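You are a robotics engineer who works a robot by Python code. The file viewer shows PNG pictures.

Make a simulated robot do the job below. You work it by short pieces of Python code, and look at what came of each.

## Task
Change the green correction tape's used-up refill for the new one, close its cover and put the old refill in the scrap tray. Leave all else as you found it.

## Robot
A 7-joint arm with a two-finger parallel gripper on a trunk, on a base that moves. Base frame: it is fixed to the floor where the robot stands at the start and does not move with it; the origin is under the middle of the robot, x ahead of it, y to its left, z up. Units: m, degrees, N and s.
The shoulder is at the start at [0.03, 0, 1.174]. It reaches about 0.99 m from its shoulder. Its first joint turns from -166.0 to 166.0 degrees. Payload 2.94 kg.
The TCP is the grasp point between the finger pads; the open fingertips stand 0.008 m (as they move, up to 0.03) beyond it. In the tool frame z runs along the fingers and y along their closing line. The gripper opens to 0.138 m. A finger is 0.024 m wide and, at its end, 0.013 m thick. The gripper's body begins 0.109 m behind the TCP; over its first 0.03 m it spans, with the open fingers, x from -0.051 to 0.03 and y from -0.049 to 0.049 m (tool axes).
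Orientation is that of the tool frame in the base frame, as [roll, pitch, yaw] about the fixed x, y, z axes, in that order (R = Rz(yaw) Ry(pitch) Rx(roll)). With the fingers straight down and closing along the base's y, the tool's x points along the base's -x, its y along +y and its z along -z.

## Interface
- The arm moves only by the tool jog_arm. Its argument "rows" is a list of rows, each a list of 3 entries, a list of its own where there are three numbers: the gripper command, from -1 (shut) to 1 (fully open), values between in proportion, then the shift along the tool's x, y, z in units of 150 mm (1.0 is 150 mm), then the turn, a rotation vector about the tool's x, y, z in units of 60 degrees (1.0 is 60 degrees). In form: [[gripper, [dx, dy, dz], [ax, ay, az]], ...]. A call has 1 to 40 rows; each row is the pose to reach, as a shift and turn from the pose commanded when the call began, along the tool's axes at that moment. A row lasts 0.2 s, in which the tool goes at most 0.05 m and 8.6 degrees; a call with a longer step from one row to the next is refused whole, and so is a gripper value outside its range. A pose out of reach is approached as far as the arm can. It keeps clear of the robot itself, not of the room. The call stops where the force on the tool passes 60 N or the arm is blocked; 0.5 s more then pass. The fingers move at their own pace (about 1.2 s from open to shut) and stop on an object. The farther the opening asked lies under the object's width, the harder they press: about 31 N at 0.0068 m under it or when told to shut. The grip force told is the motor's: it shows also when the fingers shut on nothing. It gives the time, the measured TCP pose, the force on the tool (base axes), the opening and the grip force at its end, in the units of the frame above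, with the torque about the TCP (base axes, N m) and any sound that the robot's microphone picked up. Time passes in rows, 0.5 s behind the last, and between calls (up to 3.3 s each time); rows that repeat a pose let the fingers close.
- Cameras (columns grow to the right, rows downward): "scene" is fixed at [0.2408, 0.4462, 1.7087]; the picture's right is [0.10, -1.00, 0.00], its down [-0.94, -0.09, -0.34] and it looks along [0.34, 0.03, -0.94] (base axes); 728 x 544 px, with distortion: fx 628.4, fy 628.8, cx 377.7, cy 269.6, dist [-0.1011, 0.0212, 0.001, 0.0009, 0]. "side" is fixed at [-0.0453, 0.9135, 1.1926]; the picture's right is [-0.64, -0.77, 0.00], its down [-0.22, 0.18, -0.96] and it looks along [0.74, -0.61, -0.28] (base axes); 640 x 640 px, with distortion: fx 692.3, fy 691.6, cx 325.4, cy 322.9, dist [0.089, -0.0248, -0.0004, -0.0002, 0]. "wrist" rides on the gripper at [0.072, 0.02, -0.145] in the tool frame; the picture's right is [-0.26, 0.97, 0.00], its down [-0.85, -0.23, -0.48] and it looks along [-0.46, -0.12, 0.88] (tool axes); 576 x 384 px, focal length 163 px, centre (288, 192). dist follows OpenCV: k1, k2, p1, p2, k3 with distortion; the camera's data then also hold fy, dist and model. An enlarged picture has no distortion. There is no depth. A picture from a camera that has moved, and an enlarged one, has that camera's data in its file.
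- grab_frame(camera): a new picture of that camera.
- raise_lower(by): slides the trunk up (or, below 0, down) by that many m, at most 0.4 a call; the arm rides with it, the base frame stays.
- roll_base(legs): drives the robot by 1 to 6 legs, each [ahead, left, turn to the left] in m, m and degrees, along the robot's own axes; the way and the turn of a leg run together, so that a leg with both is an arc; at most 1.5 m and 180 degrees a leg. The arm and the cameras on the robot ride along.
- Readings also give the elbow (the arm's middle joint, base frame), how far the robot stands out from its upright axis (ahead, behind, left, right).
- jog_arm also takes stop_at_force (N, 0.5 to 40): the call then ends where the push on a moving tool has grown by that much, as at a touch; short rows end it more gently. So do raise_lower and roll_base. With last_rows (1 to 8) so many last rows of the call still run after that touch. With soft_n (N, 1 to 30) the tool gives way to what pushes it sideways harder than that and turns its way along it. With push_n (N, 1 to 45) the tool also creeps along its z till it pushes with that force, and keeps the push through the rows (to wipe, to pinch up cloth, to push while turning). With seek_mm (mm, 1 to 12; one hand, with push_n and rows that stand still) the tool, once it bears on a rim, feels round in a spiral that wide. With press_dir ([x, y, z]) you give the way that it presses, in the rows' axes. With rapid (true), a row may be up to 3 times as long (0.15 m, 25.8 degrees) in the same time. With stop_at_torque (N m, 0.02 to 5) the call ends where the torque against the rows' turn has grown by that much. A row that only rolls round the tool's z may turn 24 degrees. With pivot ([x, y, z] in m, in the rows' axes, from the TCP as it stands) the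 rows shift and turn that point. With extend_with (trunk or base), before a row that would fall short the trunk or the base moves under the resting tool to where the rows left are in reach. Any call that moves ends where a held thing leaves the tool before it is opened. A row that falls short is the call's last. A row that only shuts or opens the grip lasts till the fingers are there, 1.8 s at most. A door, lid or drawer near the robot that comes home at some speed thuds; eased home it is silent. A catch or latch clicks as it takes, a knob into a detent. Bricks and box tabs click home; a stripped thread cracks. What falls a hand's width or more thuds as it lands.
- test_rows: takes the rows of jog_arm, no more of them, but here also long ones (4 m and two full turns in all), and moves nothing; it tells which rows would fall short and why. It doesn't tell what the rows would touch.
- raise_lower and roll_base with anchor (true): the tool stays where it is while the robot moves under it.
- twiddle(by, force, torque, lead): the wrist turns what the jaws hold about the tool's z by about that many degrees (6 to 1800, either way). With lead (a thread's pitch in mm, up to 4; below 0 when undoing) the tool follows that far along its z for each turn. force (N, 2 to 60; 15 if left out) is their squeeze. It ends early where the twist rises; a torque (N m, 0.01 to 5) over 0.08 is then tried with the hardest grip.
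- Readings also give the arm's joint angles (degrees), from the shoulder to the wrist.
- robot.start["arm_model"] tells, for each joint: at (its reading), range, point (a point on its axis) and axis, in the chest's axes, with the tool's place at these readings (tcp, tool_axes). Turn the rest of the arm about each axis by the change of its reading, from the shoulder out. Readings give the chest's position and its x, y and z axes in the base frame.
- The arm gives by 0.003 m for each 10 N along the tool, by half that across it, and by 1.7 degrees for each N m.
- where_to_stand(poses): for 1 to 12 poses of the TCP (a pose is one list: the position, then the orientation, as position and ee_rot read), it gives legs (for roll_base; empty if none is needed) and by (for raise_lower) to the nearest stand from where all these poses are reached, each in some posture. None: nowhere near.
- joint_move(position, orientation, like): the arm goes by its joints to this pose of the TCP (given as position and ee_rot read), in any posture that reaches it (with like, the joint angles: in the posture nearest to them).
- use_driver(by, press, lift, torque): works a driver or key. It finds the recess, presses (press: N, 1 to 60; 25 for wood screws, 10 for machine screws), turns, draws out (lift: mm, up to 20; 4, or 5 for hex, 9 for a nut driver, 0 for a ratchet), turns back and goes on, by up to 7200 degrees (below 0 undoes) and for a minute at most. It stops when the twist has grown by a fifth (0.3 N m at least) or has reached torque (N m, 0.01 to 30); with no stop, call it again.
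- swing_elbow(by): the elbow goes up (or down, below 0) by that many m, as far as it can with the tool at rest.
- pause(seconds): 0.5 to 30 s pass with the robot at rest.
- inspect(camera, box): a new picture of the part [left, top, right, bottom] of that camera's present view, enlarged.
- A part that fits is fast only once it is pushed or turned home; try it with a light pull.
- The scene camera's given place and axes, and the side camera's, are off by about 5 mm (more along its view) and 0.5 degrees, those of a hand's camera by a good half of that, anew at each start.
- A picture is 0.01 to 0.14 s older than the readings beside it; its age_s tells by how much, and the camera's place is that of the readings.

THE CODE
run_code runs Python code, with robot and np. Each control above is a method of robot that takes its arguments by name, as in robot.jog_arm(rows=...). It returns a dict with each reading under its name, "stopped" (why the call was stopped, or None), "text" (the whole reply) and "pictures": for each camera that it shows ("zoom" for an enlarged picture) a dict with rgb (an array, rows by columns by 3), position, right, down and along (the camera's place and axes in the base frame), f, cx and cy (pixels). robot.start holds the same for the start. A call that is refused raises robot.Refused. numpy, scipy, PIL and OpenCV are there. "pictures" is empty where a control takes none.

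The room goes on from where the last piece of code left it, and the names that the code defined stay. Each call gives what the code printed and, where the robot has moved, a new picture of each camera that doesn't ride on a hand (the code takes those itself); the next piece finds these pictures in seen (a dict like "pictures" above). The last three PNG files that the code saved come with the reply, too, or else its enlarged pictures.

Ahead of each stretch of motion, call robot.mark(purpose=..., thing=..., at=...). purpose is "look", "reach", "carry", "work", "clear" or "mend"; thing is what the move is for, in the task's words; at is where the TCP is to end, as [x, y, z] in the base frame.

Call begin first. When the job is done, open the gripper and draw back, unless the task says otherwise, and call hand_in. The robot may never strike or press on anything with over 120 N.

Request:
begin()

```text
The code runs in /workdir/runs/start0.
clock: 0.0
position: [0.3894, 0.1909, 1.0888]
ee_rot: [-179.9, 0.0, -180.0]
ft_force: [0.4, 0.1, -0.4]
wrist_torque: [0.0, 0.02, 0.03]
grip_width: 0.1381
grasp_force: 0.1
joint angles: [-24.5, 9.6, 3.8, 113.5, -0.8, 56.9, 28.7]
elbow: [0.1139, 0.0412, 1.5228]
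trunk travel left (down, up): [-0.394, 0.059]
robot x, y, heading: [0.0012, -0.0044, -0.3]
stands out: [0.439, 0.283, 0.284, 0.283]
chest position: [-0.0006, 0.0, 1.1731]
chest axes: [[1.0, 0.0, 0.0], [0.0, 1.0, 0.0], [0.0, 0.0, 1.0]]
at 0 s; pictures: scene, side
```

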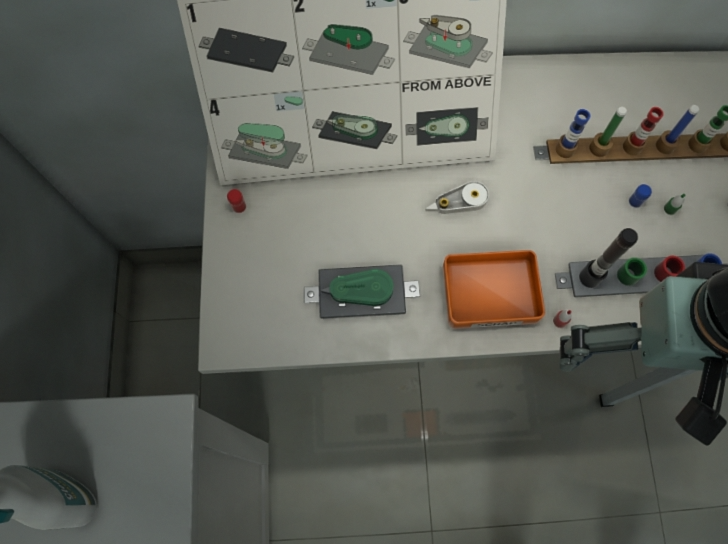

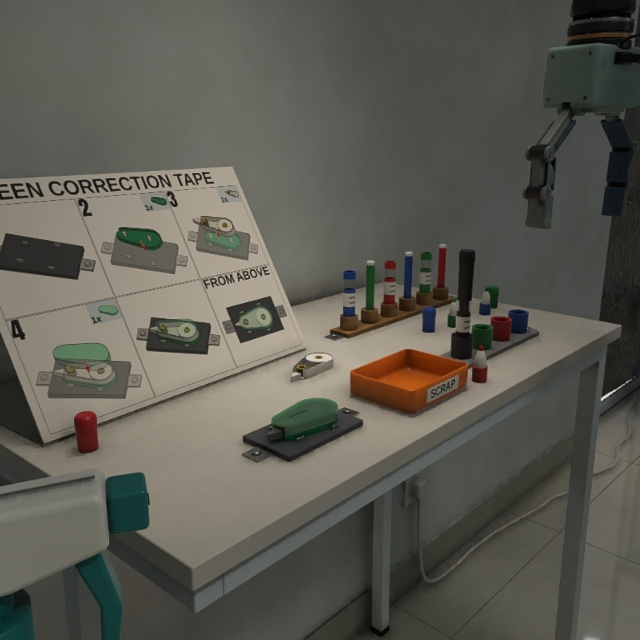

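```python
from PIL import Image
import json
print({k:(v if k!='pictures' else list(v)) for k,v in robot.start.items() if k!='text'})
def save(p,name):
    Image.fromarray(np.asarray(p['rgb']).astype(np.uint8)).save(name)
def zoom(cam,box,name):
    r=robot.inspect(camera=cam,box=box)
    p=r['pictures']['zoom']; save(p,name); return p
z1=zoom('scene',[180,0,510,190],'a.png')
z2=zoom('scene',[295,240,430,340],'b.png')
z3=zoom('side',[230,370,380,480],'c.png')
print({k:v for k,v in z1.items() if k!='rgb'}, z1['rgb'].shape)
```

```text
{'stopped': None, 'clock': 0.0, 'position': [0.3894, 0.1909, 1.0888], 'ee_rot': [-179.9, 0.0, -180.0], 'ft_force': [0.4, 0.1, -0.4], 'wrist_torque': [0.0, 0.02, 0.03], 'grip_width': 0.1381, 'grasp_force': 0.1, 'joint angles': [-24.5, 9.6, 3.8, 113.5, -0.8, 56.9, 28.7], 'elbow': [0.1139, 0.0412, 1.5228], 'trunk travel left (down, up)': [-0.394, 0.059], 'robot x, y, heading': [0.0012, -0.0044, -0.3], 'stands out': [0.439, 0.283, 0.284, 0.283], 'chest position': [-0.0006, 0.0, 1.1731], 'chest axes': [[1.0, 0.0, 0.0], [0.0, 1.0, 0.0], [0.0, 0.0, 1.0]], 'pictures': ['scene', 'wrist', 'side'], 'arm_model': {'at': [-24.54, 9.62, 3.81, 113.47, -0.75, 56.9, 28.68], 'range': [[-164.0, 164.0], [-84.0, 118.0], [-147.0, 147.0], [2.0, 147.0], [-164.0, 164.0], [-115.0, 115.0], [-172.0, 172.0]], 'point': [[0.03, 0.0, -0.14], [0.03, 0.0, 0.0], [0.0464, 0.0075, 0.1065], [0.1144, 0.041, 0.3492], [0.2133, 0.0947, 0.3168], [0.3882, 0.1905, 0.1869], [0.3883, 0.1905, 0.1169]], 'axis': [[0.0, 0.0, -1.0], [-0.4153, 0.9097, 0.0], [0.152, 0.0694, 0.9859], [-0.474, 0.8805, 0.0111], [0.735, 0.4026, -0.5456], [-0.4803, 0.8771, 0.0001], [0.0004, 0.0004, -1.0]], 'slides': [False, False, False, False, False, False, False], 'tcp': [0.3884, 0.1906, -0.0851], 'tool_axes': [[-1.0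, -0.0004, -0.0004], [-0.0004, 1.0, 0.0004], [0.0004, 0.0004, -1.0]]}}
{'position': array([0.2408, 0.4462, 1.7087]), 'right': array([ 0.0977, -0.9952,  0.    ]), 'down': array([-0.9351, -0.0918, -0.3424]), 'along': array([ 0.3408,  0.0335, -0.9395]), 'f': 1348.0, 'cx': 437.5, 'cy': 644.0, 'age_s': 0.111} (543, 728, 3)
at 0 s; pictures: a.png, b.png, c.png
```

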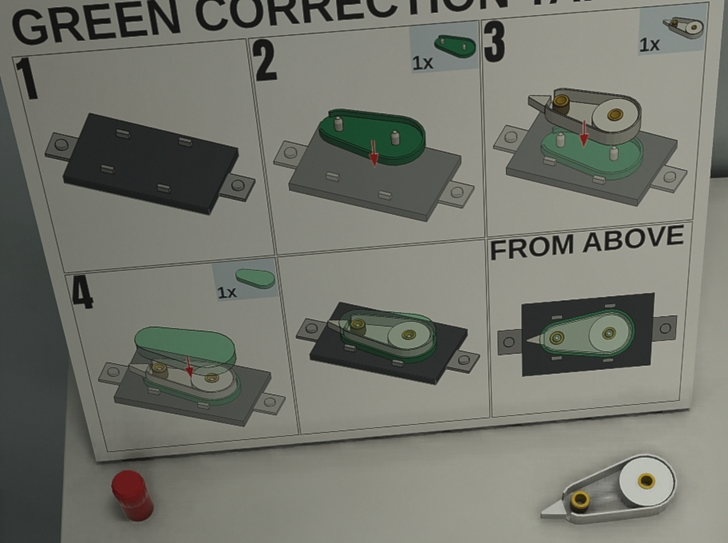

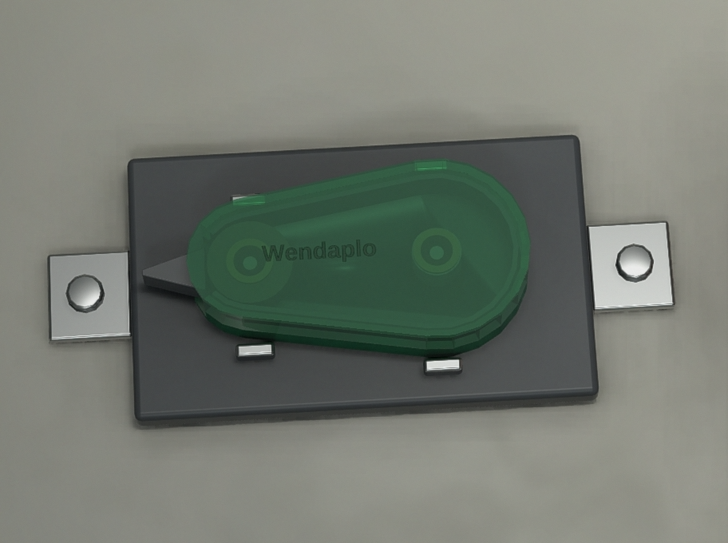

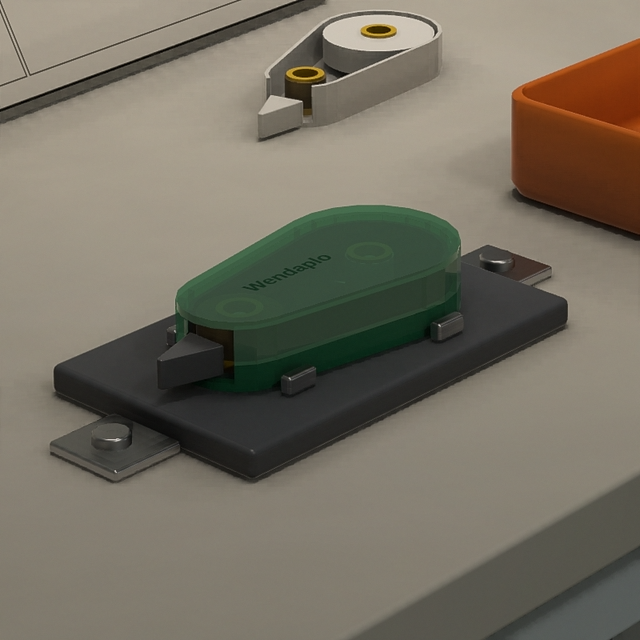

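```python
z4=zoom('scene',[390,0,510,90],'a.png')
z5=zoom('scene',[210,90,330,180],'b.png')
z6=zoom('scene',[400,155,520,245],'c.png')
```

```text
at 0 s; pictures: a.png, b.png, c.png
```

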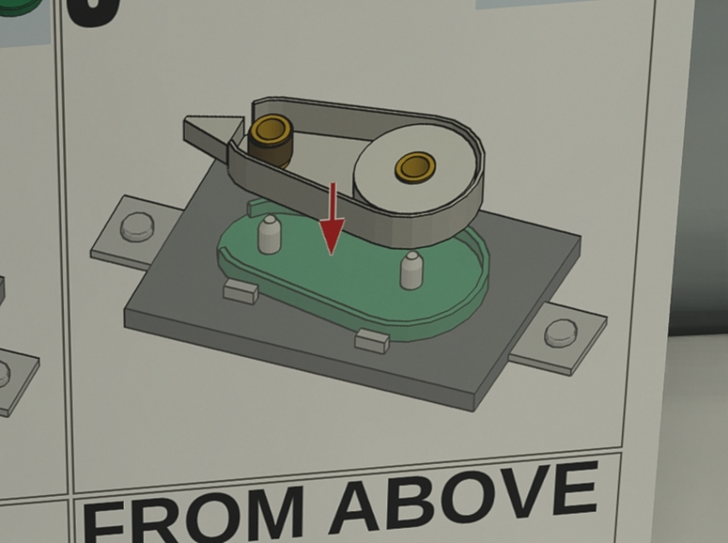

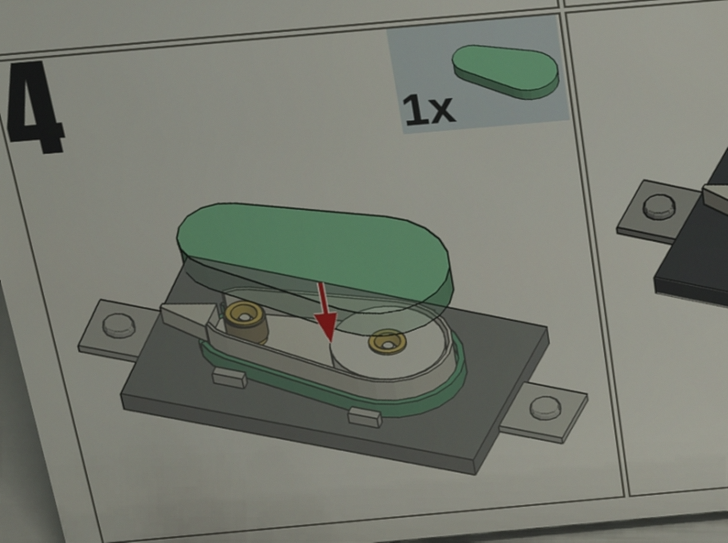

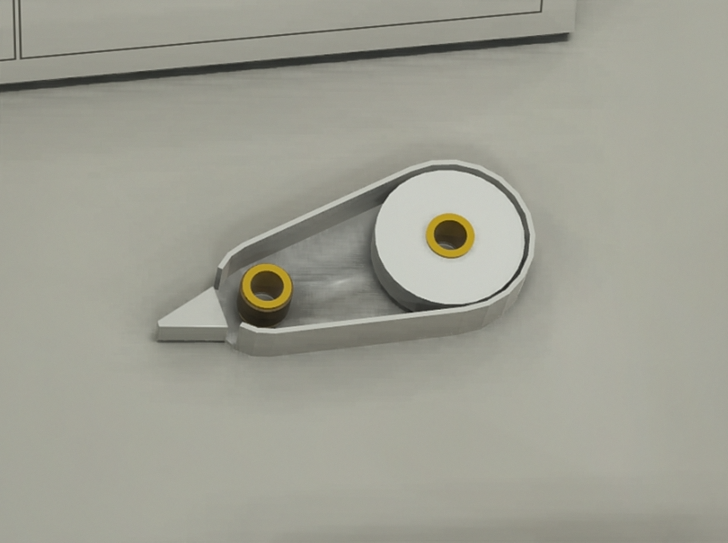

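```python
z7=zoom('side',[260,315,366,421],'a.png')
z8=zoom('side',[250,372,366,482],'b.png')
w0=robot.grab_frame(camera='wrist')['pictures']['wrist'];save(w0,'c.png')
print({k:v for k,v in w0.items() if k!='rgb'})
```

```text
{'position': array([0.3176, 0.2097, 1.2333]), 'right': array([2.611e-01, 9.653e-01, 3.000e-04]), 'down': array([ 0.8489, -0.2298,  0.4762]), 'along': array([ 0.4597, -0.1241, -0.8793]), 'f': 162.6, 'cx': 288.0, 'cy': 192.0, 'age_s': 0.114}
at 0 s; pictures: a.png, b.png, c.png
```

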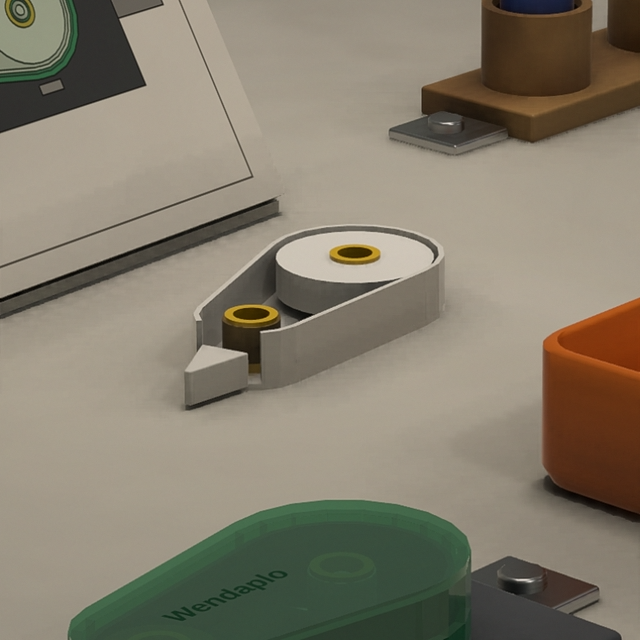

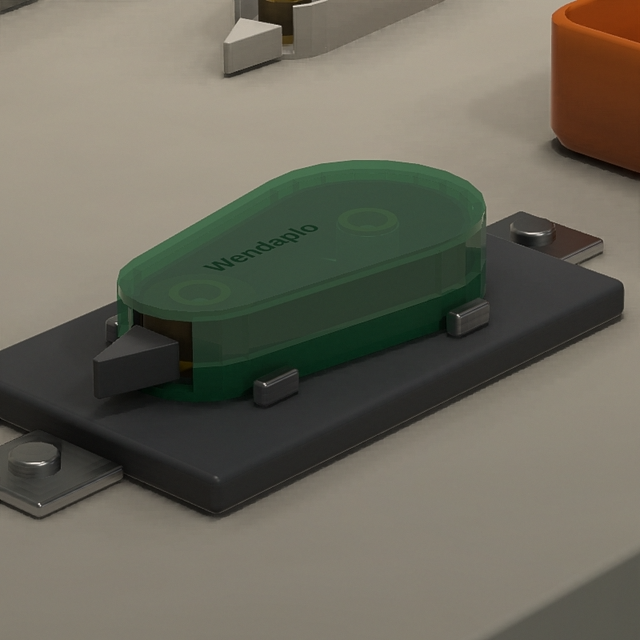

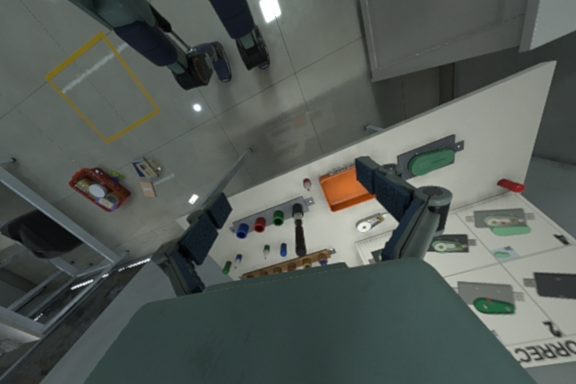

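```python
import cv2
from scipy.spatial.transform import Rotation as Rot
np.set_printoptions(precision=4,suppress=True,linewidth=150)
def ray(p,uv):
    u,v=uv
    if p.get('dist') is not None and np.any(p.get('dist')):
        K=np.array([[p['f'],0,p['cx']],[0,p.get('fy',p['f']),p['cy']],[0,0,1]])
        x,y=cv2.undistortPoints(np.array([[[u,v]]],float),K,np.array(p['dist'],float))[0,0]
    else:
        x=(u-p['cx'])/p['f'];y=(v-p['cy'])/p['f']
    d=np.array(p['right'])*x+np.array(p['down'])*y+np.array(p['along'])
    return np.array(p['position'],float),d/np.linalg.norm(d)
def tri(*obs):
    A=np.zeros((3,3));b=np.zeros(3);rs=[ray(p,uv) for p,uv in obs]
    for o,d in rs:
        M=np.eye(3)-np.outer(d,d);A+=M;b+=M@o
    X=np.linalg.solve(A,b)
    return X,[round(1000*np.linalg.norm(np.cross(X-o,d)),1) for o,d in rs]
def onz(p,uv,z):
    o,d=ray(p,uv);return o+d*(z-o[2])/d[2]
def proj(p,X):
    q=np.array(X)-p['position'];x=q@p['right']/(q@p['along']);y=q@p['down']/(q@p['along'])
    if p.get('dist') is not None and np.any(p.get('dist')):
        k1,k2,p1,p2,k3=p['dist'];r2=x*x+y*y;s=1+k1*r2+k2*r2*r2+k3*r2**3
        x,y=x*s+2*p1*x*y+p2*(r2+2*x*x),y*s+p1*(r2+2*y*y)+2*p2*x*y
    return np.array([p['cx']+p['f']*x,p['cy']+p.get('fy',p['f'])*y])
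for n,a,b in [('new big',(z6,(450.5,235)),(z7,(354.5,253.5))),('new small',(z6,(266.5,285.5)),(z7,(251,314))),
 ('new tip top',(z6,(158,323)),(z7,(186,373))),('new tip bot',(z6,(158,341)),(z7,(188,408))),
 ('old small',(z2,(249,261)),(z8,(196,292))),('old big',(z2,(436,251)),(z8,(367,221))),
 ('plate near-left top',(z2,(137,417)),(z3,(252,455))),('plate near-right top',(z2,(597,390)),(z3,(567,302))),('plate far-left top',(z2,(129,160)),(z3,(55,367))),
 ('tab near-left',(z2,(51,340)),(z3,(115,474))),('tab far-left',(z2,(48,256)),(z3,(51,444))),('tab near-right',(z2,(674,305)),(z3,(551,267)))]:
    print(n,*tri(a,b))
for p in (z2,z3,z6,z7,z8): print({k:v for k,v in p.items() if k in('f','cx','cy')})
print({k:v for k,v in robot.start['pictures']['scene'].items() if k!='rgb'})
g1=zoom('scene',[550,290,670,380],'a.png')
g2=zoom('side',[510,110,640,240],'b.png')
g3=zoom('wrist',[384,120,480,184],'c.png')
```

```text
new big [0.6734 0.3408 0.8731] [np.float64(5.0), np.float64(5.0)]
new small [0.6548 0.3854 0.8738] [np.float64(5.0), np.float64(5.0)]
new tip top [0.6443 0.4112 0.8691] [np.float64(4.9), np.float64(4.9)]
new tip bot [0.6437 0.4108 0.8609] [np.float64(4.5), np.float64(4.5)]
old small [0.5046 0.5206 0.8856] [np.float64(3.7), np.float64(3.7)]
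old big [0.5119 0.473  0.8848] [np.float64(4.0), np.float64(4.0)]
plate near-left top [0.465  0.5457 0.8692] [np.float64(3.9), np.float64(3.9)]
plate near-right top [0.4839 0.4287 0.8676] [np.float64(4.0), np.float64(4.0)]
plate far-left top [0.5341 0.5562 0.8696] [np.float64(4.5), np.float64(4.5)]
tab near-left [0.4846 0.5711 0.8648] [np.float64(3.9), np.float64(3.9)]
tab far-left [0.5071 0.5747 0.865 ] [np.float64(4.3), np.float64(4.3)]
tab near-right [0.5102 0.4105 0.8636] [np.float64(4.0), np.float64(4.0)]
{'f': 3379.3, 'cx': 446.3, 'cy': 161.4}
{'f': 2959.1, 'cx': 406.7, 'cy': -115.1}
{'f': 3746.5, 'cx': -130.5, 'cy': 689.1}
{'f': 4180.3, 'cx': 394.6, 'cy': 47.8}
{'f': 3824.7, 'cx': 416.0, 'cy': -253.7}
{'position': array([0.2408, 0.4462, 1.7087]), 'right': array([ 0.0977, -0.9952,  0.    ]), 'down': array([-0.9351, -0.0918, -0.3424]), 'along': array([ 0.3408,  0.0335, -0.9395]), 'f': 628.4, 'cx': 377.7, 'cy': 269.6, 'fy': 628.8, 'dist': array([-0.1011,  0.0212,  0.001 ,  0.0009,  0.    ]), 'model': 'radial', 'age_s': 0.111}
at 0 s; pictures: a.png, b.png, c.png
```

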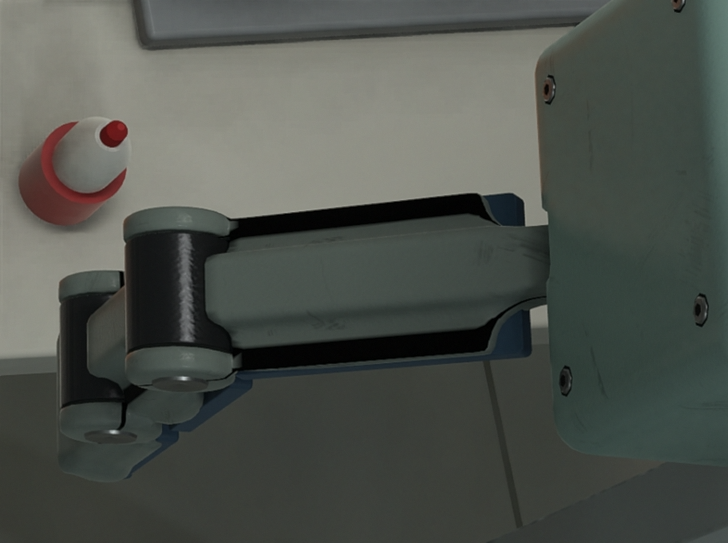

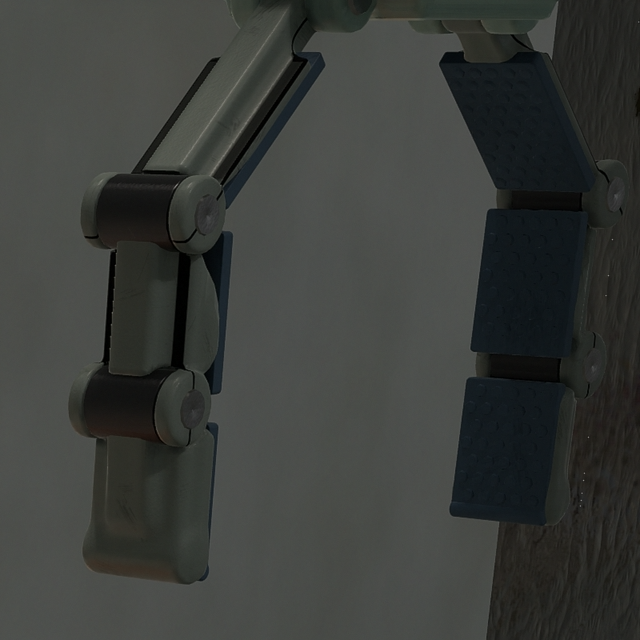

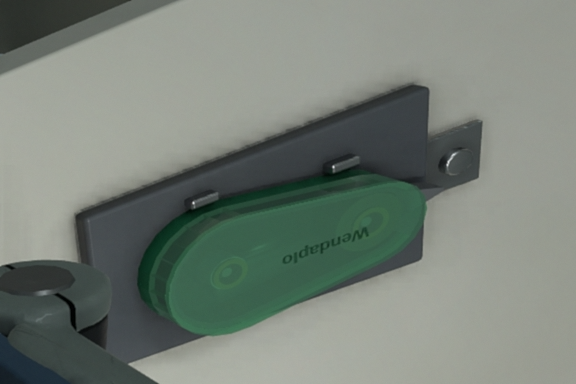

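```python
S0=robot.start['pictures']['scene'];D0=robot.start['pictures']['side']
print('table corner',tri((S0,(199,370)),(D0,(193,570)),(w0,(555,61))))
print('table edge',onz(S0,(560,351),0.86), onz(D0,(620,325),0.86))
print('tray',[onz(S0,uv,0.885) for uv in [(444,255),(537,250),(546,318),(450,325)]])
print('sheet',[onz(S0,uv,0.86) for uv in [(220,185),(495,161)]], tri((D0,(233,167)),(w0,(394,330))))
print('cabinet corner',[onz(S0,(196,395),z) for z in (0.8,0.9,1.0)])
print('leg foot',onz(S0,(606,402),0), onz(D0,(380,632),0), onz(w0,(249,150),0))
print('cab foot',onz(S0,(270,445),0),onz(w0,(373,82),0),onz(w0,(440,66),0))
print('feet',onz(w0,(205,85),0),onz(w0,(225,82),0),onz(w0,(262,68),0))
poses=[[0.512,0.475,0.90,180,0,99],[0.512,0.475,1.0,180,0,99],[0.673,0.341,0.885,180,0,112],[0.673,0.341,0.98,180,0,112],[0.61,0.49,0.885,180,0,99],[0.53,0.30,0.89,180,0,99]]
print(robot.where_to_stand(poses=poses)['text'])
a=zoom('wrist',[60,0,400,200],'a.png')
```

```text
table corner (array([0.3778, 0.7017, 0.8585]), [np.float64(5.0), np.float64(3.8), np.float64(2.1)])
table edge [0.4541 0.2135 0.86  ] [ 0.5057 -0.1713  0.86  ]
tray [array([0.5705, 0.3848, 0.885 ]), array([0.5912, 0.2534, 0.885 ]), array([0.4921, 0.2398, 0.885 ]), array([0.4698, 0.3704, 0.885 ])]
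sheet [array([0.6619, 0.7295, 0.86  ]), array([0.744 , 0.3136, 0.86  ])] (array([0.8437, 0.3396, 1.0871]), [np.float64(38.5), np.float64(38.5)])
cabinet corner [array([0.352 , 0.7223, 0.8   ]), array([0.3398, 0.692 , 0.9   ]), array([0.3275, 0.6616, 1.    ])]
leg foot [ 0.5391 -0.1505  0.    ] [ 0.9621 -0.085   0.    ] [ 0.5364 -0.1548  0.    ]
cab foot [0.3403 0.7433 0.    ] [0.3401 0.76   0.    ] [0.363  1.1548 0.    ]
feet [ 0.0775 -0.2717  0.    ] [ 0.0962 -0.142   0.    ] [0.0899 0.1073 0.    ]
legs: [[0.15, 0.15, 0.0]]
by: 0.0
at 0 s; pictures: scene, side, a.png
```

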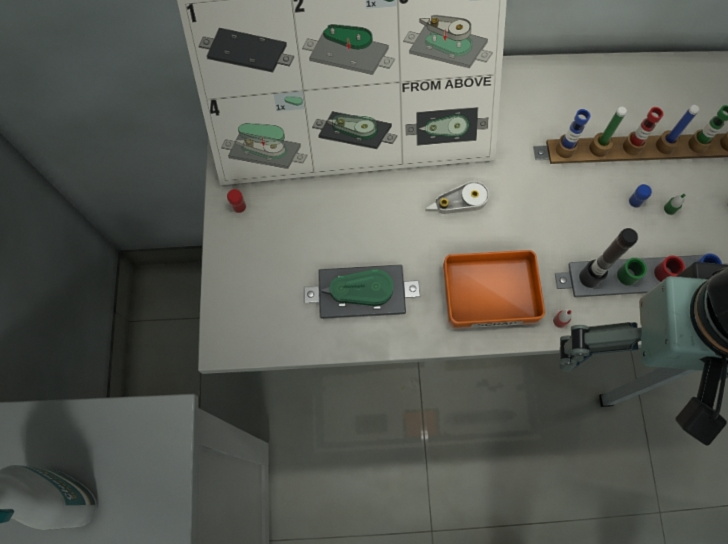

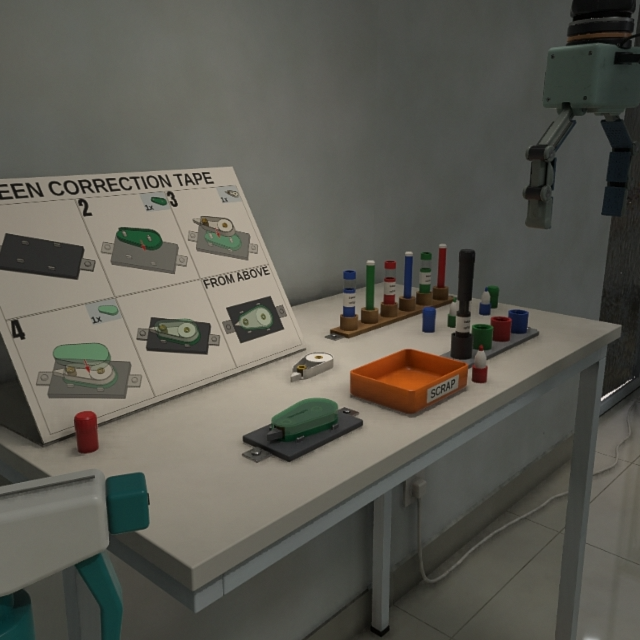

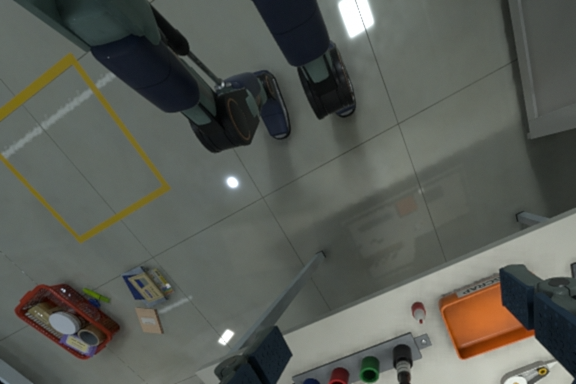

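```python
from PIL import ImageDraw
SZ={'scene':(728,544),'side':(640,640),'wrist':(576,384)}
cur=dict(robot.start)
def Rof(e): return Rot.from_euler('xyz',e,degrees=True).as_matrix()
def frame(cam):
    r=robot.grab_frame(camera=cam);p=r['pictures'][cam];p['cam']=cam;p['tcp']=np.array(cur['position']);p['R']=Rof(cur['ee_rot']);p['gw']=cur['grip_width'];return p
def zat(cam,X,k=6,name=None):
    f=frame(cam);W,H=SZ[cam]
    u,v=proj(f,X) if len(X)==3 else X
    w=int(np.ceil(W/k));h=int(np.ceil(H/k))
    l=int(np.clip(round(u-w/2),0,W-w));t=int(np.clip(round(v-h/2),0,H-h))
    r=robot.inspect(camera=cam,box=[l,t,l+w,t+h]);p=r['pictures']['zoom']
    for kk in('cam','tcp','R','gw'):p[kk]=f[kk]
    if name: save(p,name)
    return p
def tag(p,cam):
    p['cam']=cam;p['tcp']=np.array(cur['position']);p['R']=Rof(cur['ee_rot']);p['gw']=cur['grip_width']
for p in (z1,z2,z4,z5,z6,g1,S0):tag(p,'scene')
for p in (z3,z7,z8,g2,D0):tag(p,'side')
for p in (w0,g3):tag(p,'wrist')
def show(p,name,s=2,gam=1.0,box=None,pts=None):
    im=np.asarray(p['rgb']).astype(float)/255
    im=Image.fromarray((np.clip(im,0,1)**gam*255).astype(np.uint8))
    if box is None: box=(0,0,im.width,im.height)
    im=im.crop(box);im=im.resize((int(im.width*s),int(im.height*s)),Image.BICUBIC)
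    if pts is not None:
        d=ImageDraw.Draw(im)
        for u,v in pts:
            x=(u-box[0])*s;y=(v-box[1])*s
            d.ellipse([x-1,y-1,x+1,y+1],fill=(255,0,0))
    im.save(name)
print(robot.grab_frame(camera='wrist').keys())
A1=zat('wrist',[0.665,0.362,0.873]);show(A1,'a.png')
A2=zat('wrist',(220,205));show(A2,'b.png',gam=.6)
A3=zat('wrist',(368,170));show(A3,'c.png',gam=.6)
R0=Rof(cur['ee_rot'])
print(R0.T@(w0['position']-cur['position']),R0.T@w0['right'],R0.T@w0['down'],R0.T@w0['along'])
print({k:v for k,v in A1.items() if k!='rgb'})
```

```text
dict_keys(['stopped', 'text', 'taken', 'pictures'])
[ 0.0718  0.0185 -0.1445] [-0.2611  0.9653 -0.002 ] [-0.8489 -0.2306 -0.4758] [-0.4597 -0.1226  0.8795]
{'position': array([0.3176, 0.2097, 1.2333]), 'right': array([0.2611, 0.9653, 0.0003]), 'down': array([ 0.8489, -0.2298,  0.4762]), 'along': array([ 0.4597, -0.1241, -0.8793]), 'f': 975.8, 'cx': -216.0, 'cy': 6.0, 'age_s': 0.114, 'cam': 'wrist', 'tcp': array([0.3894, 0.1909, 1.0888]), 'R': array([[-1.    , -0.    ,  0.    ],
       [-0.    ,  1.    , -0.0017],
       [-0.    , -0.0017, -1.    ]]), 'gw': 0.1381}
at 0 s; pictures: a.png, b.png, c.png
```

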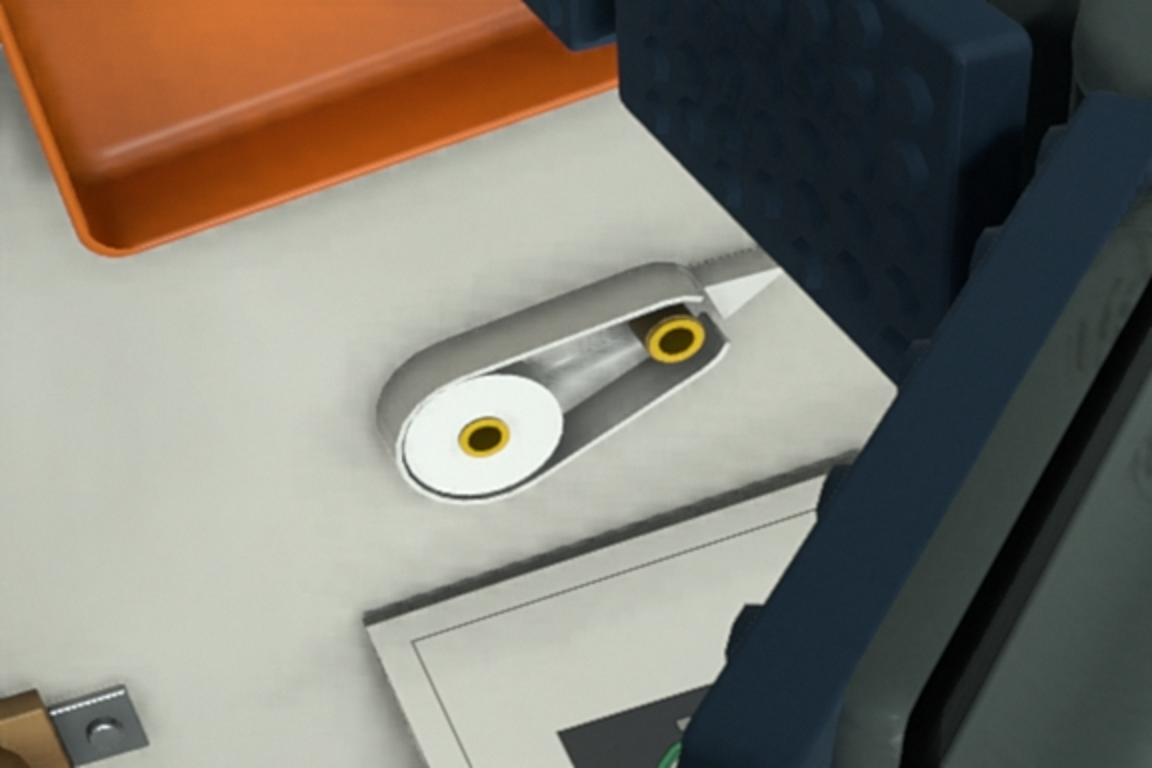

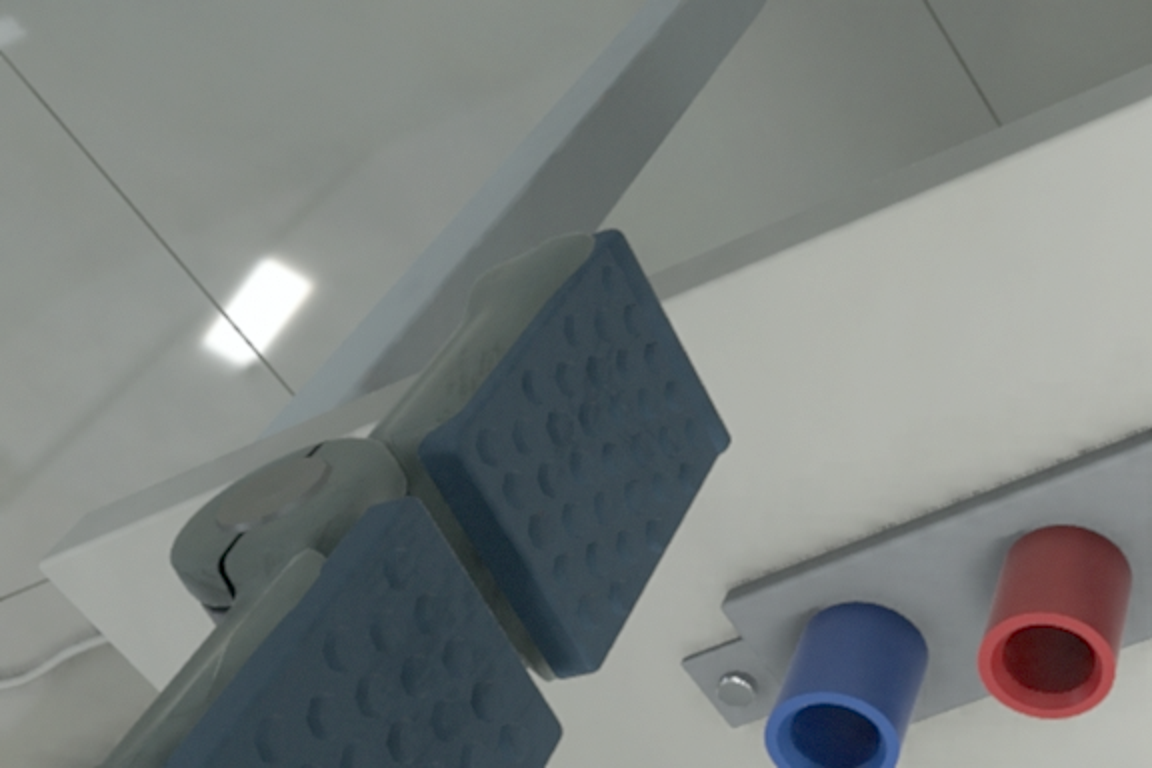

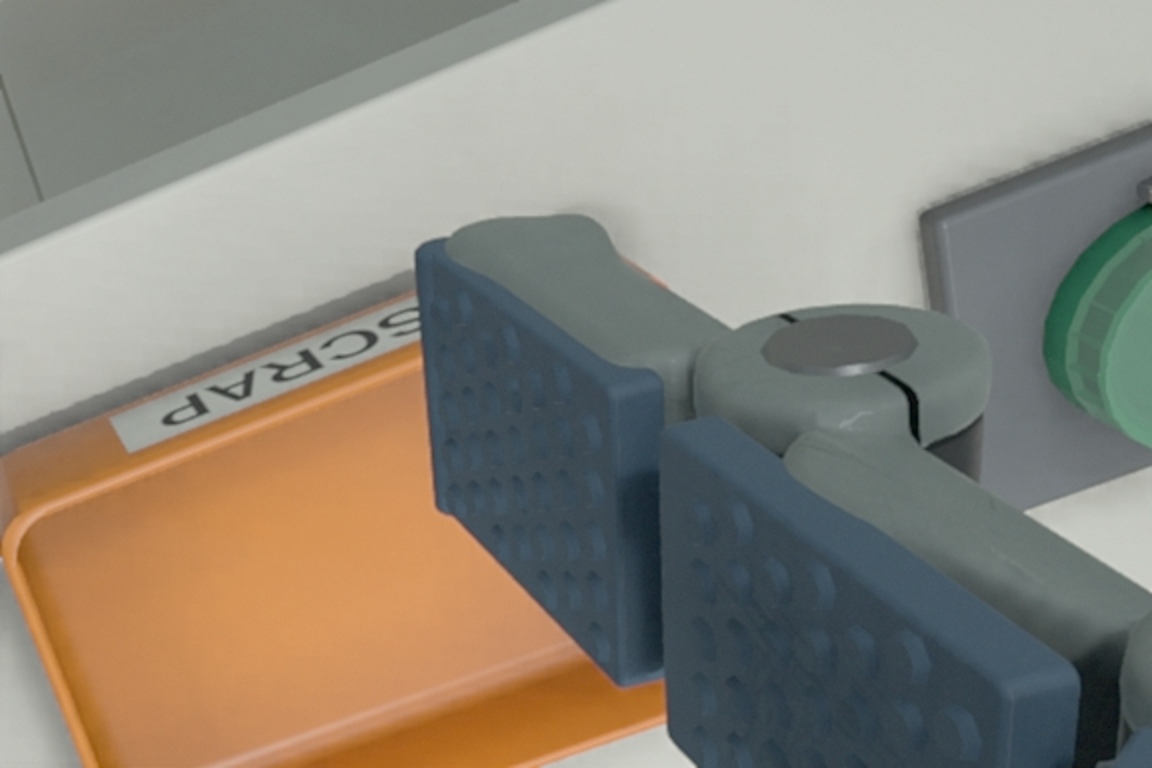

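```python
A4=zat('wrist',(500,205));show(A4,'a.png',gam=.8)
S1=zat('scene',(265,165));show(S1,'b.png',s=1.5,gam=.8)
D1=zat('side',(90,415));show(D1,'c.png',s=1.5,gam=.8)
A5=zat('wrist',(530,70));A6=zat('wrist',(300,215));A7=zat('wrist',(480,265))
S2=zat('scene',(199,370));D2=zat('side',(193,570));D3=zat('side',(480,350));D4=zat('side',(600,325))
S3=zat('scene',(362,290));S4=zat('scene',(640,270));S5=zat('scene',(360,110));D5=zat('side',(165,290))
```

```text
at 0 s; pictures: a.png, b.png, c.png
```

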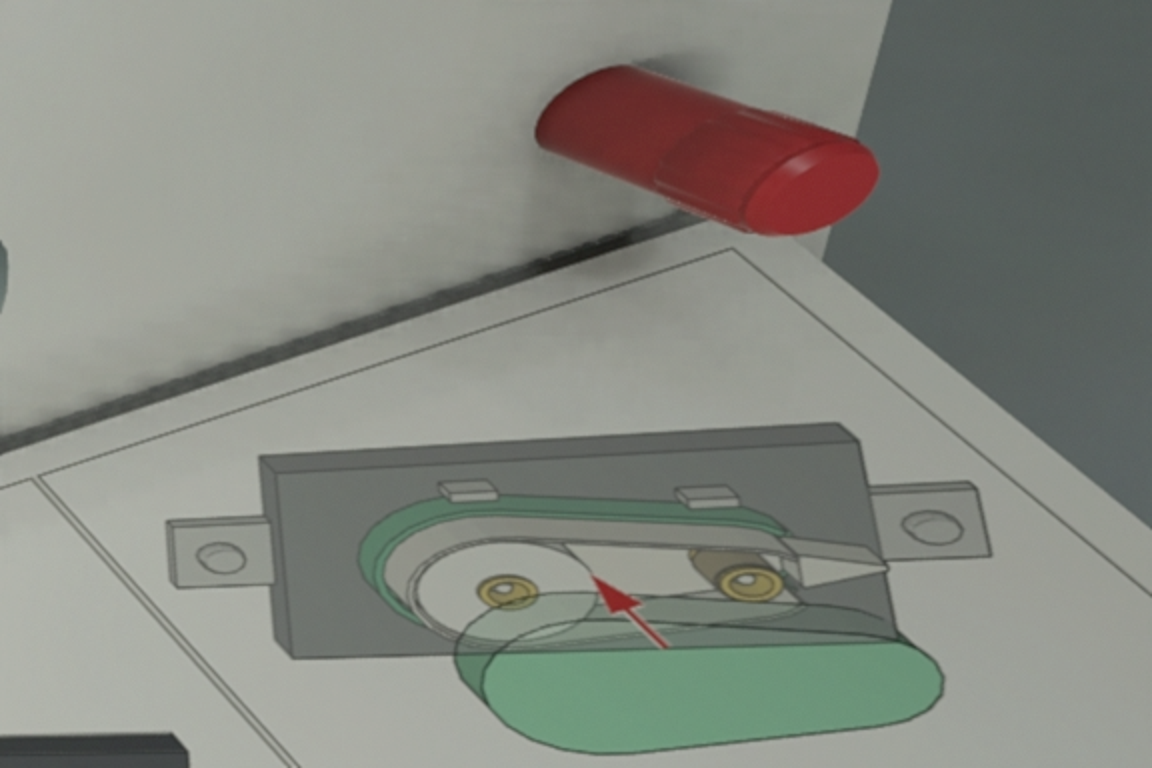

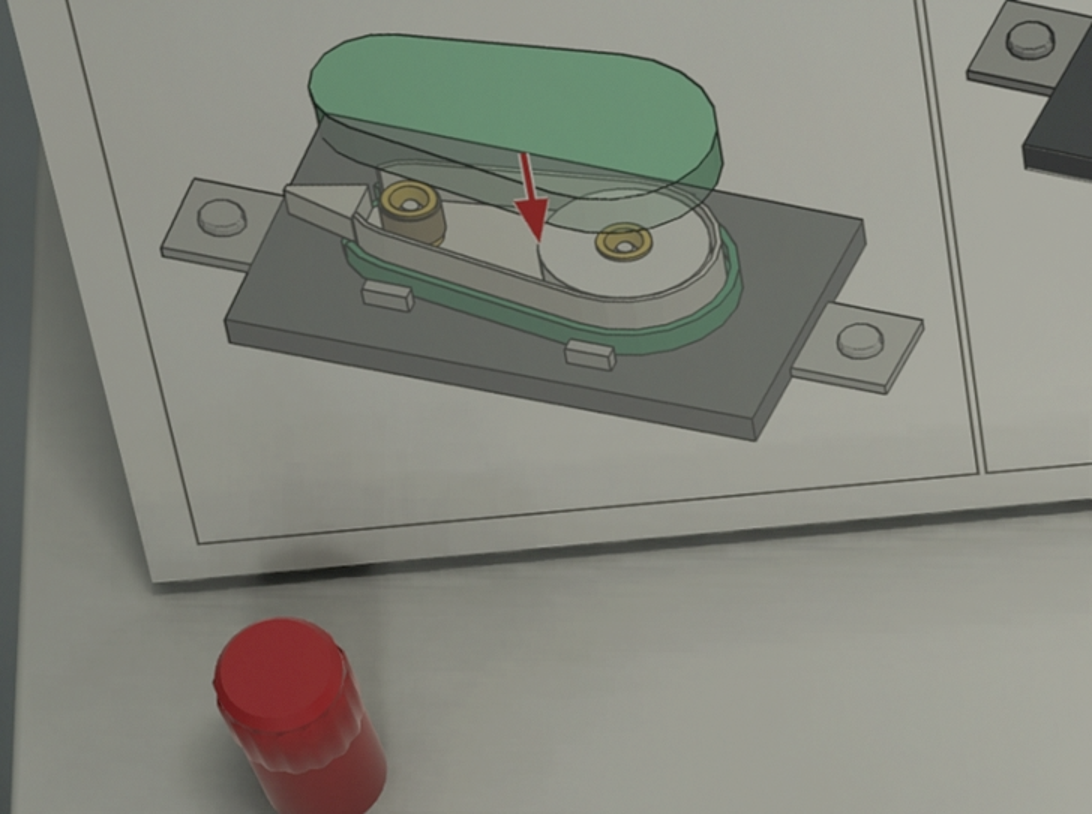

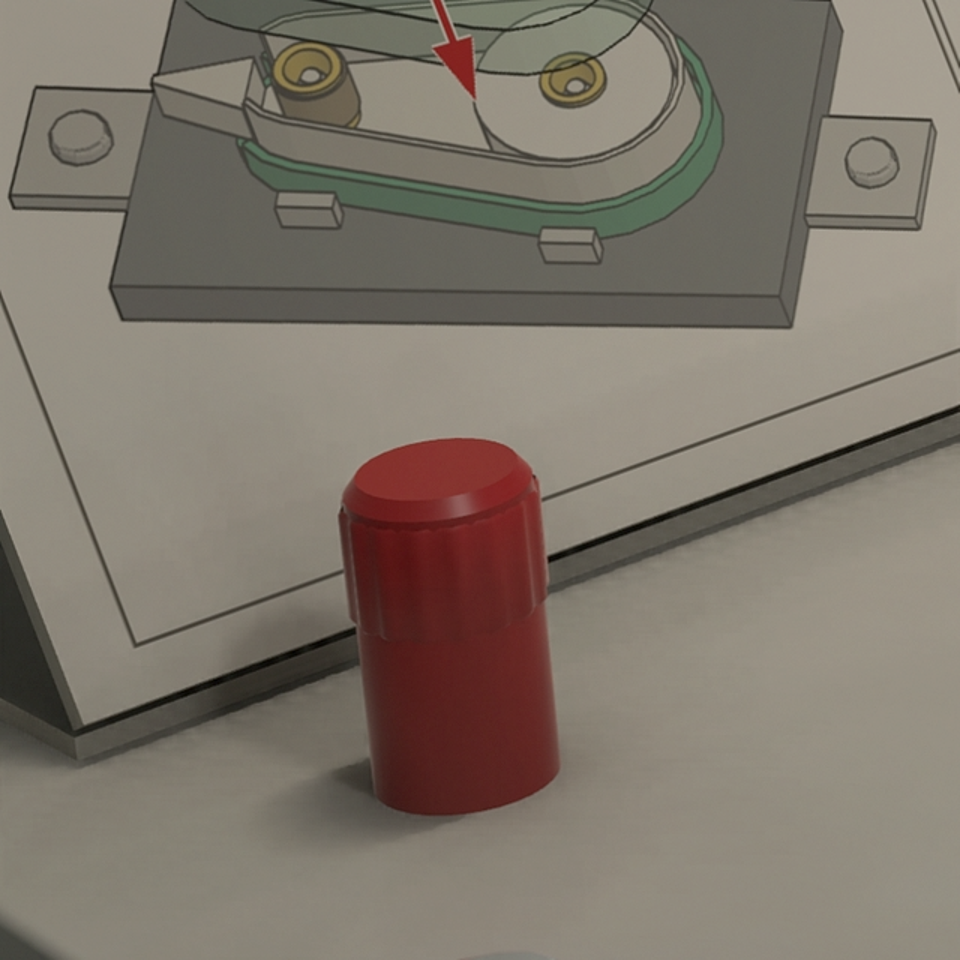

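```python
OBS=[]
def ob(n,p,uv,s=1): OBS.append((n,p,np.array(uv,float)/s))
ob('shBL',A4,(733,248),2);ob('shBL',S1,(199,544),1.5);ob('shBL',D1,(135.5,645),1.5)
ob('shP',A4,(259,456),2);ob('shP',S1,(756,441),1.5);ob('shP',D1,(792,327),1.5)
ob('shBR',A1,(412,641),2);ob('shBR',z6,(541,12));ob('shBR',z7,(252,177))
ob('nb',A1,(484,437),2);ob('nb',z6,(450.5,235));ob('nb',z7,(354.5,253.5))
ob('ns',A1,(676,340),2);ob('ns',z6,(266.5,285.5));ob('ns',z7,(251,314))
ob('ob',g3,(229,273));ob('ob',z2,(436,251));ob('ob',z8,(367,221))
ob('os',g3,(370,224));ob('os',z2,(249,261));ob('os',z8,(196,292))
ob('tabNL',g3,(482,122));ob('tabNL',z2,(51,340));ob('tabNL',z3,(115,474))
LOG=[]
def upd(r,pr=True):
    global cur
    cur={k:v for k,v in r.items() if k!='pictures'};LOG.append(cur)
    if pr: print(r['text'])
    return r
robot.mark(purpose='reach',thing="green correction tape's cover",at=[0.48,0.35,1.089])
r=upd(robot.roll_base(legs=[[0.09,0.16,0]]))
wB=frame('wrist');show(wB,'a.png')
print({k:v for k,v in wB.items() if k!='rgb'})
```

```text
clock: 2.1
position: [0.4753, 0.3524, 1.0896]
ee_rot: [180.0, -0.1, -179.8]
ft_force: [0.8, -0.1, 0.1]
wrist_torque: [0.03, -0.01, -0.02]
grip_width: 0.1381
grasp_force: 0.1
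joint angles: [-24.6, 9.6, 3.8, 113.4, -0.8, 56.9, 28.7]
elbow: [0.202, 0.2024, 1.5239]
trunk travel left (down, up): [-0.394, 0.059]
robot x, y, heading: [0.0838, 0.1571, 0.1]
stands out: [0.439, 0.283, 0.283, 0.283]
chest position: [0.0874, 0.1602, 1.1737]
chest axes: [[1.0, 0.0031, 0.0003], [-0.0031, 1.0, 0.0005], [-0.0003, -0.0005, 1.0]]
{'position': array([0.4043, 0.3704, 1.2343]), 'right': array([ 0.2577,  0.9662, -0.001 ]), 'down': array([ 0.8503, -0.2263,  0.4753]), 'along': array([ 0.459 , -0.1234, -0.8798]), 'f': 162.6, 'cx': 288.0, 'cy': 192.0, 'age_s': 0.118, 'cam': 'wrist', 'tcp': array([0.4753, 0.3524, 1.0896]), 'R': array([[-1.    , -0.0035, -0.0017],
       [-0.0035,  1.    , -0.    ],
       [ 0.0017,  0.    , -1.    ]]), 'gw': 0.1381}
at 2 s; pictures: scene, side, a.png
```

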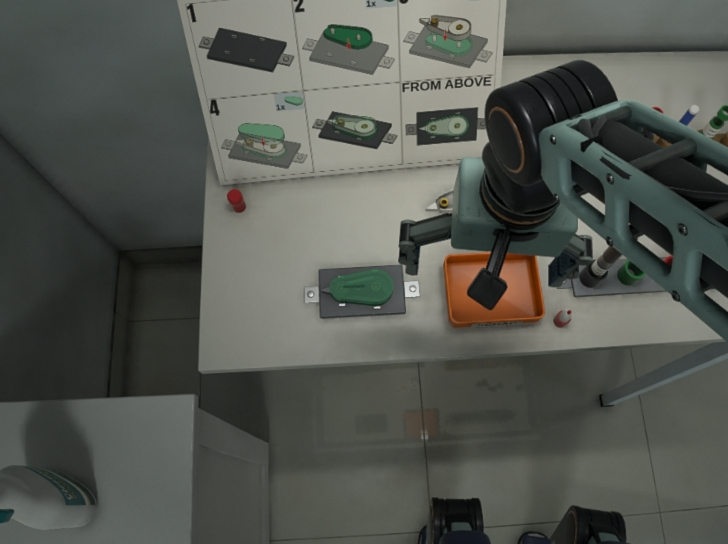

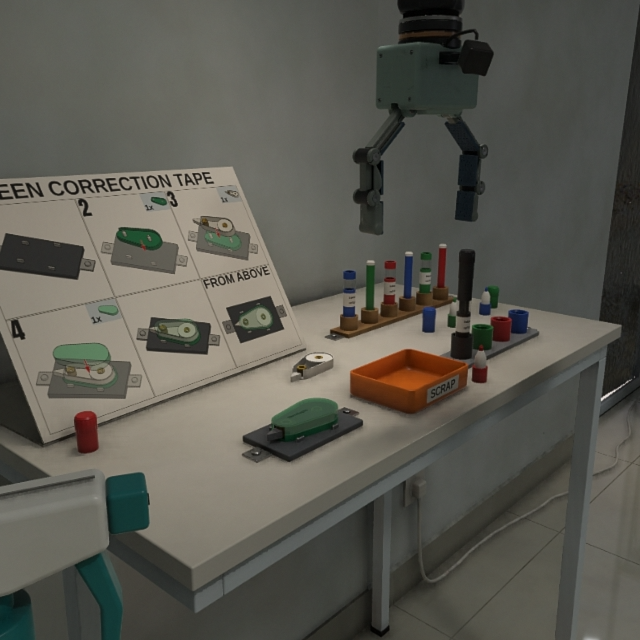

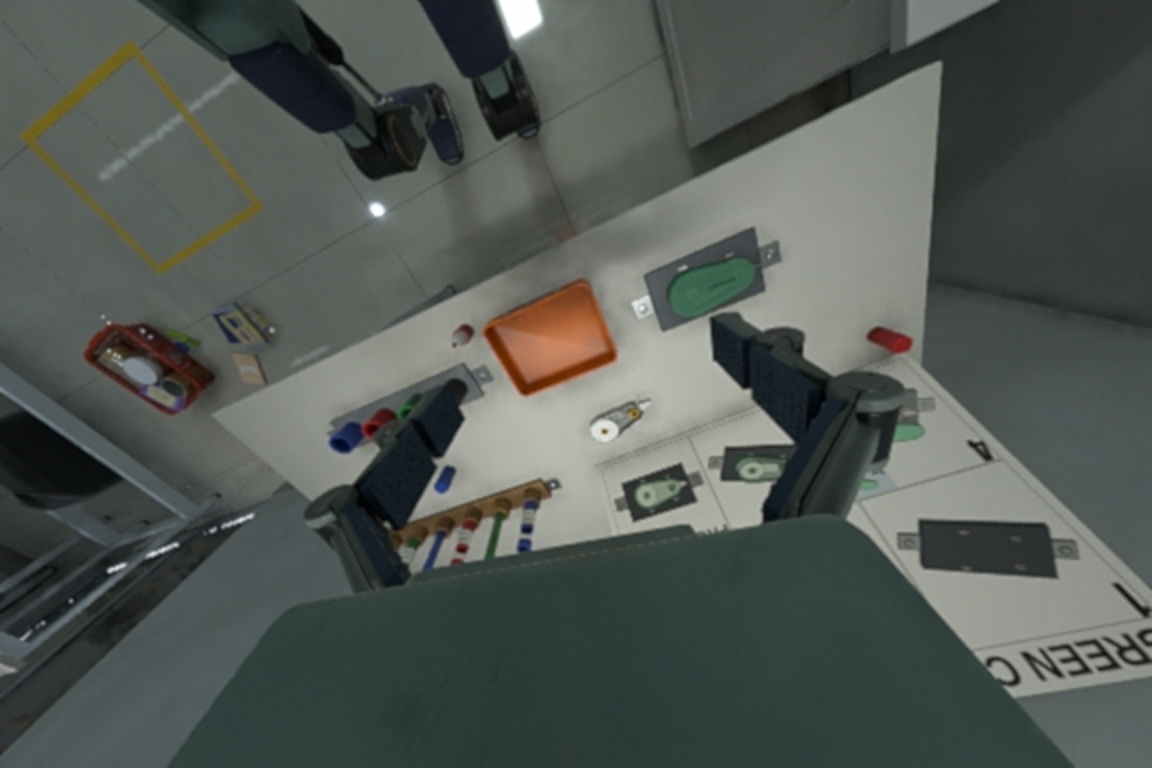

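```python
B1=zat('wrist',[0.508,0.495,0.88]);show(B1,'a.png',gam=.8)
B2=zat('wrist',[0.68,0.35,0.873]);show(B2,'b.png')
B3=zat('wrist',(450,185));show(B3,'c.png',gam=.8)
BS1=zat('scene',(425,245));BS2=zat('scene',(565,265));BD1=zat('side',(375,192));BD2=zat('side',(468,180))
```

```text
at 2 s; pictures: a.png, b.png, c.png
```

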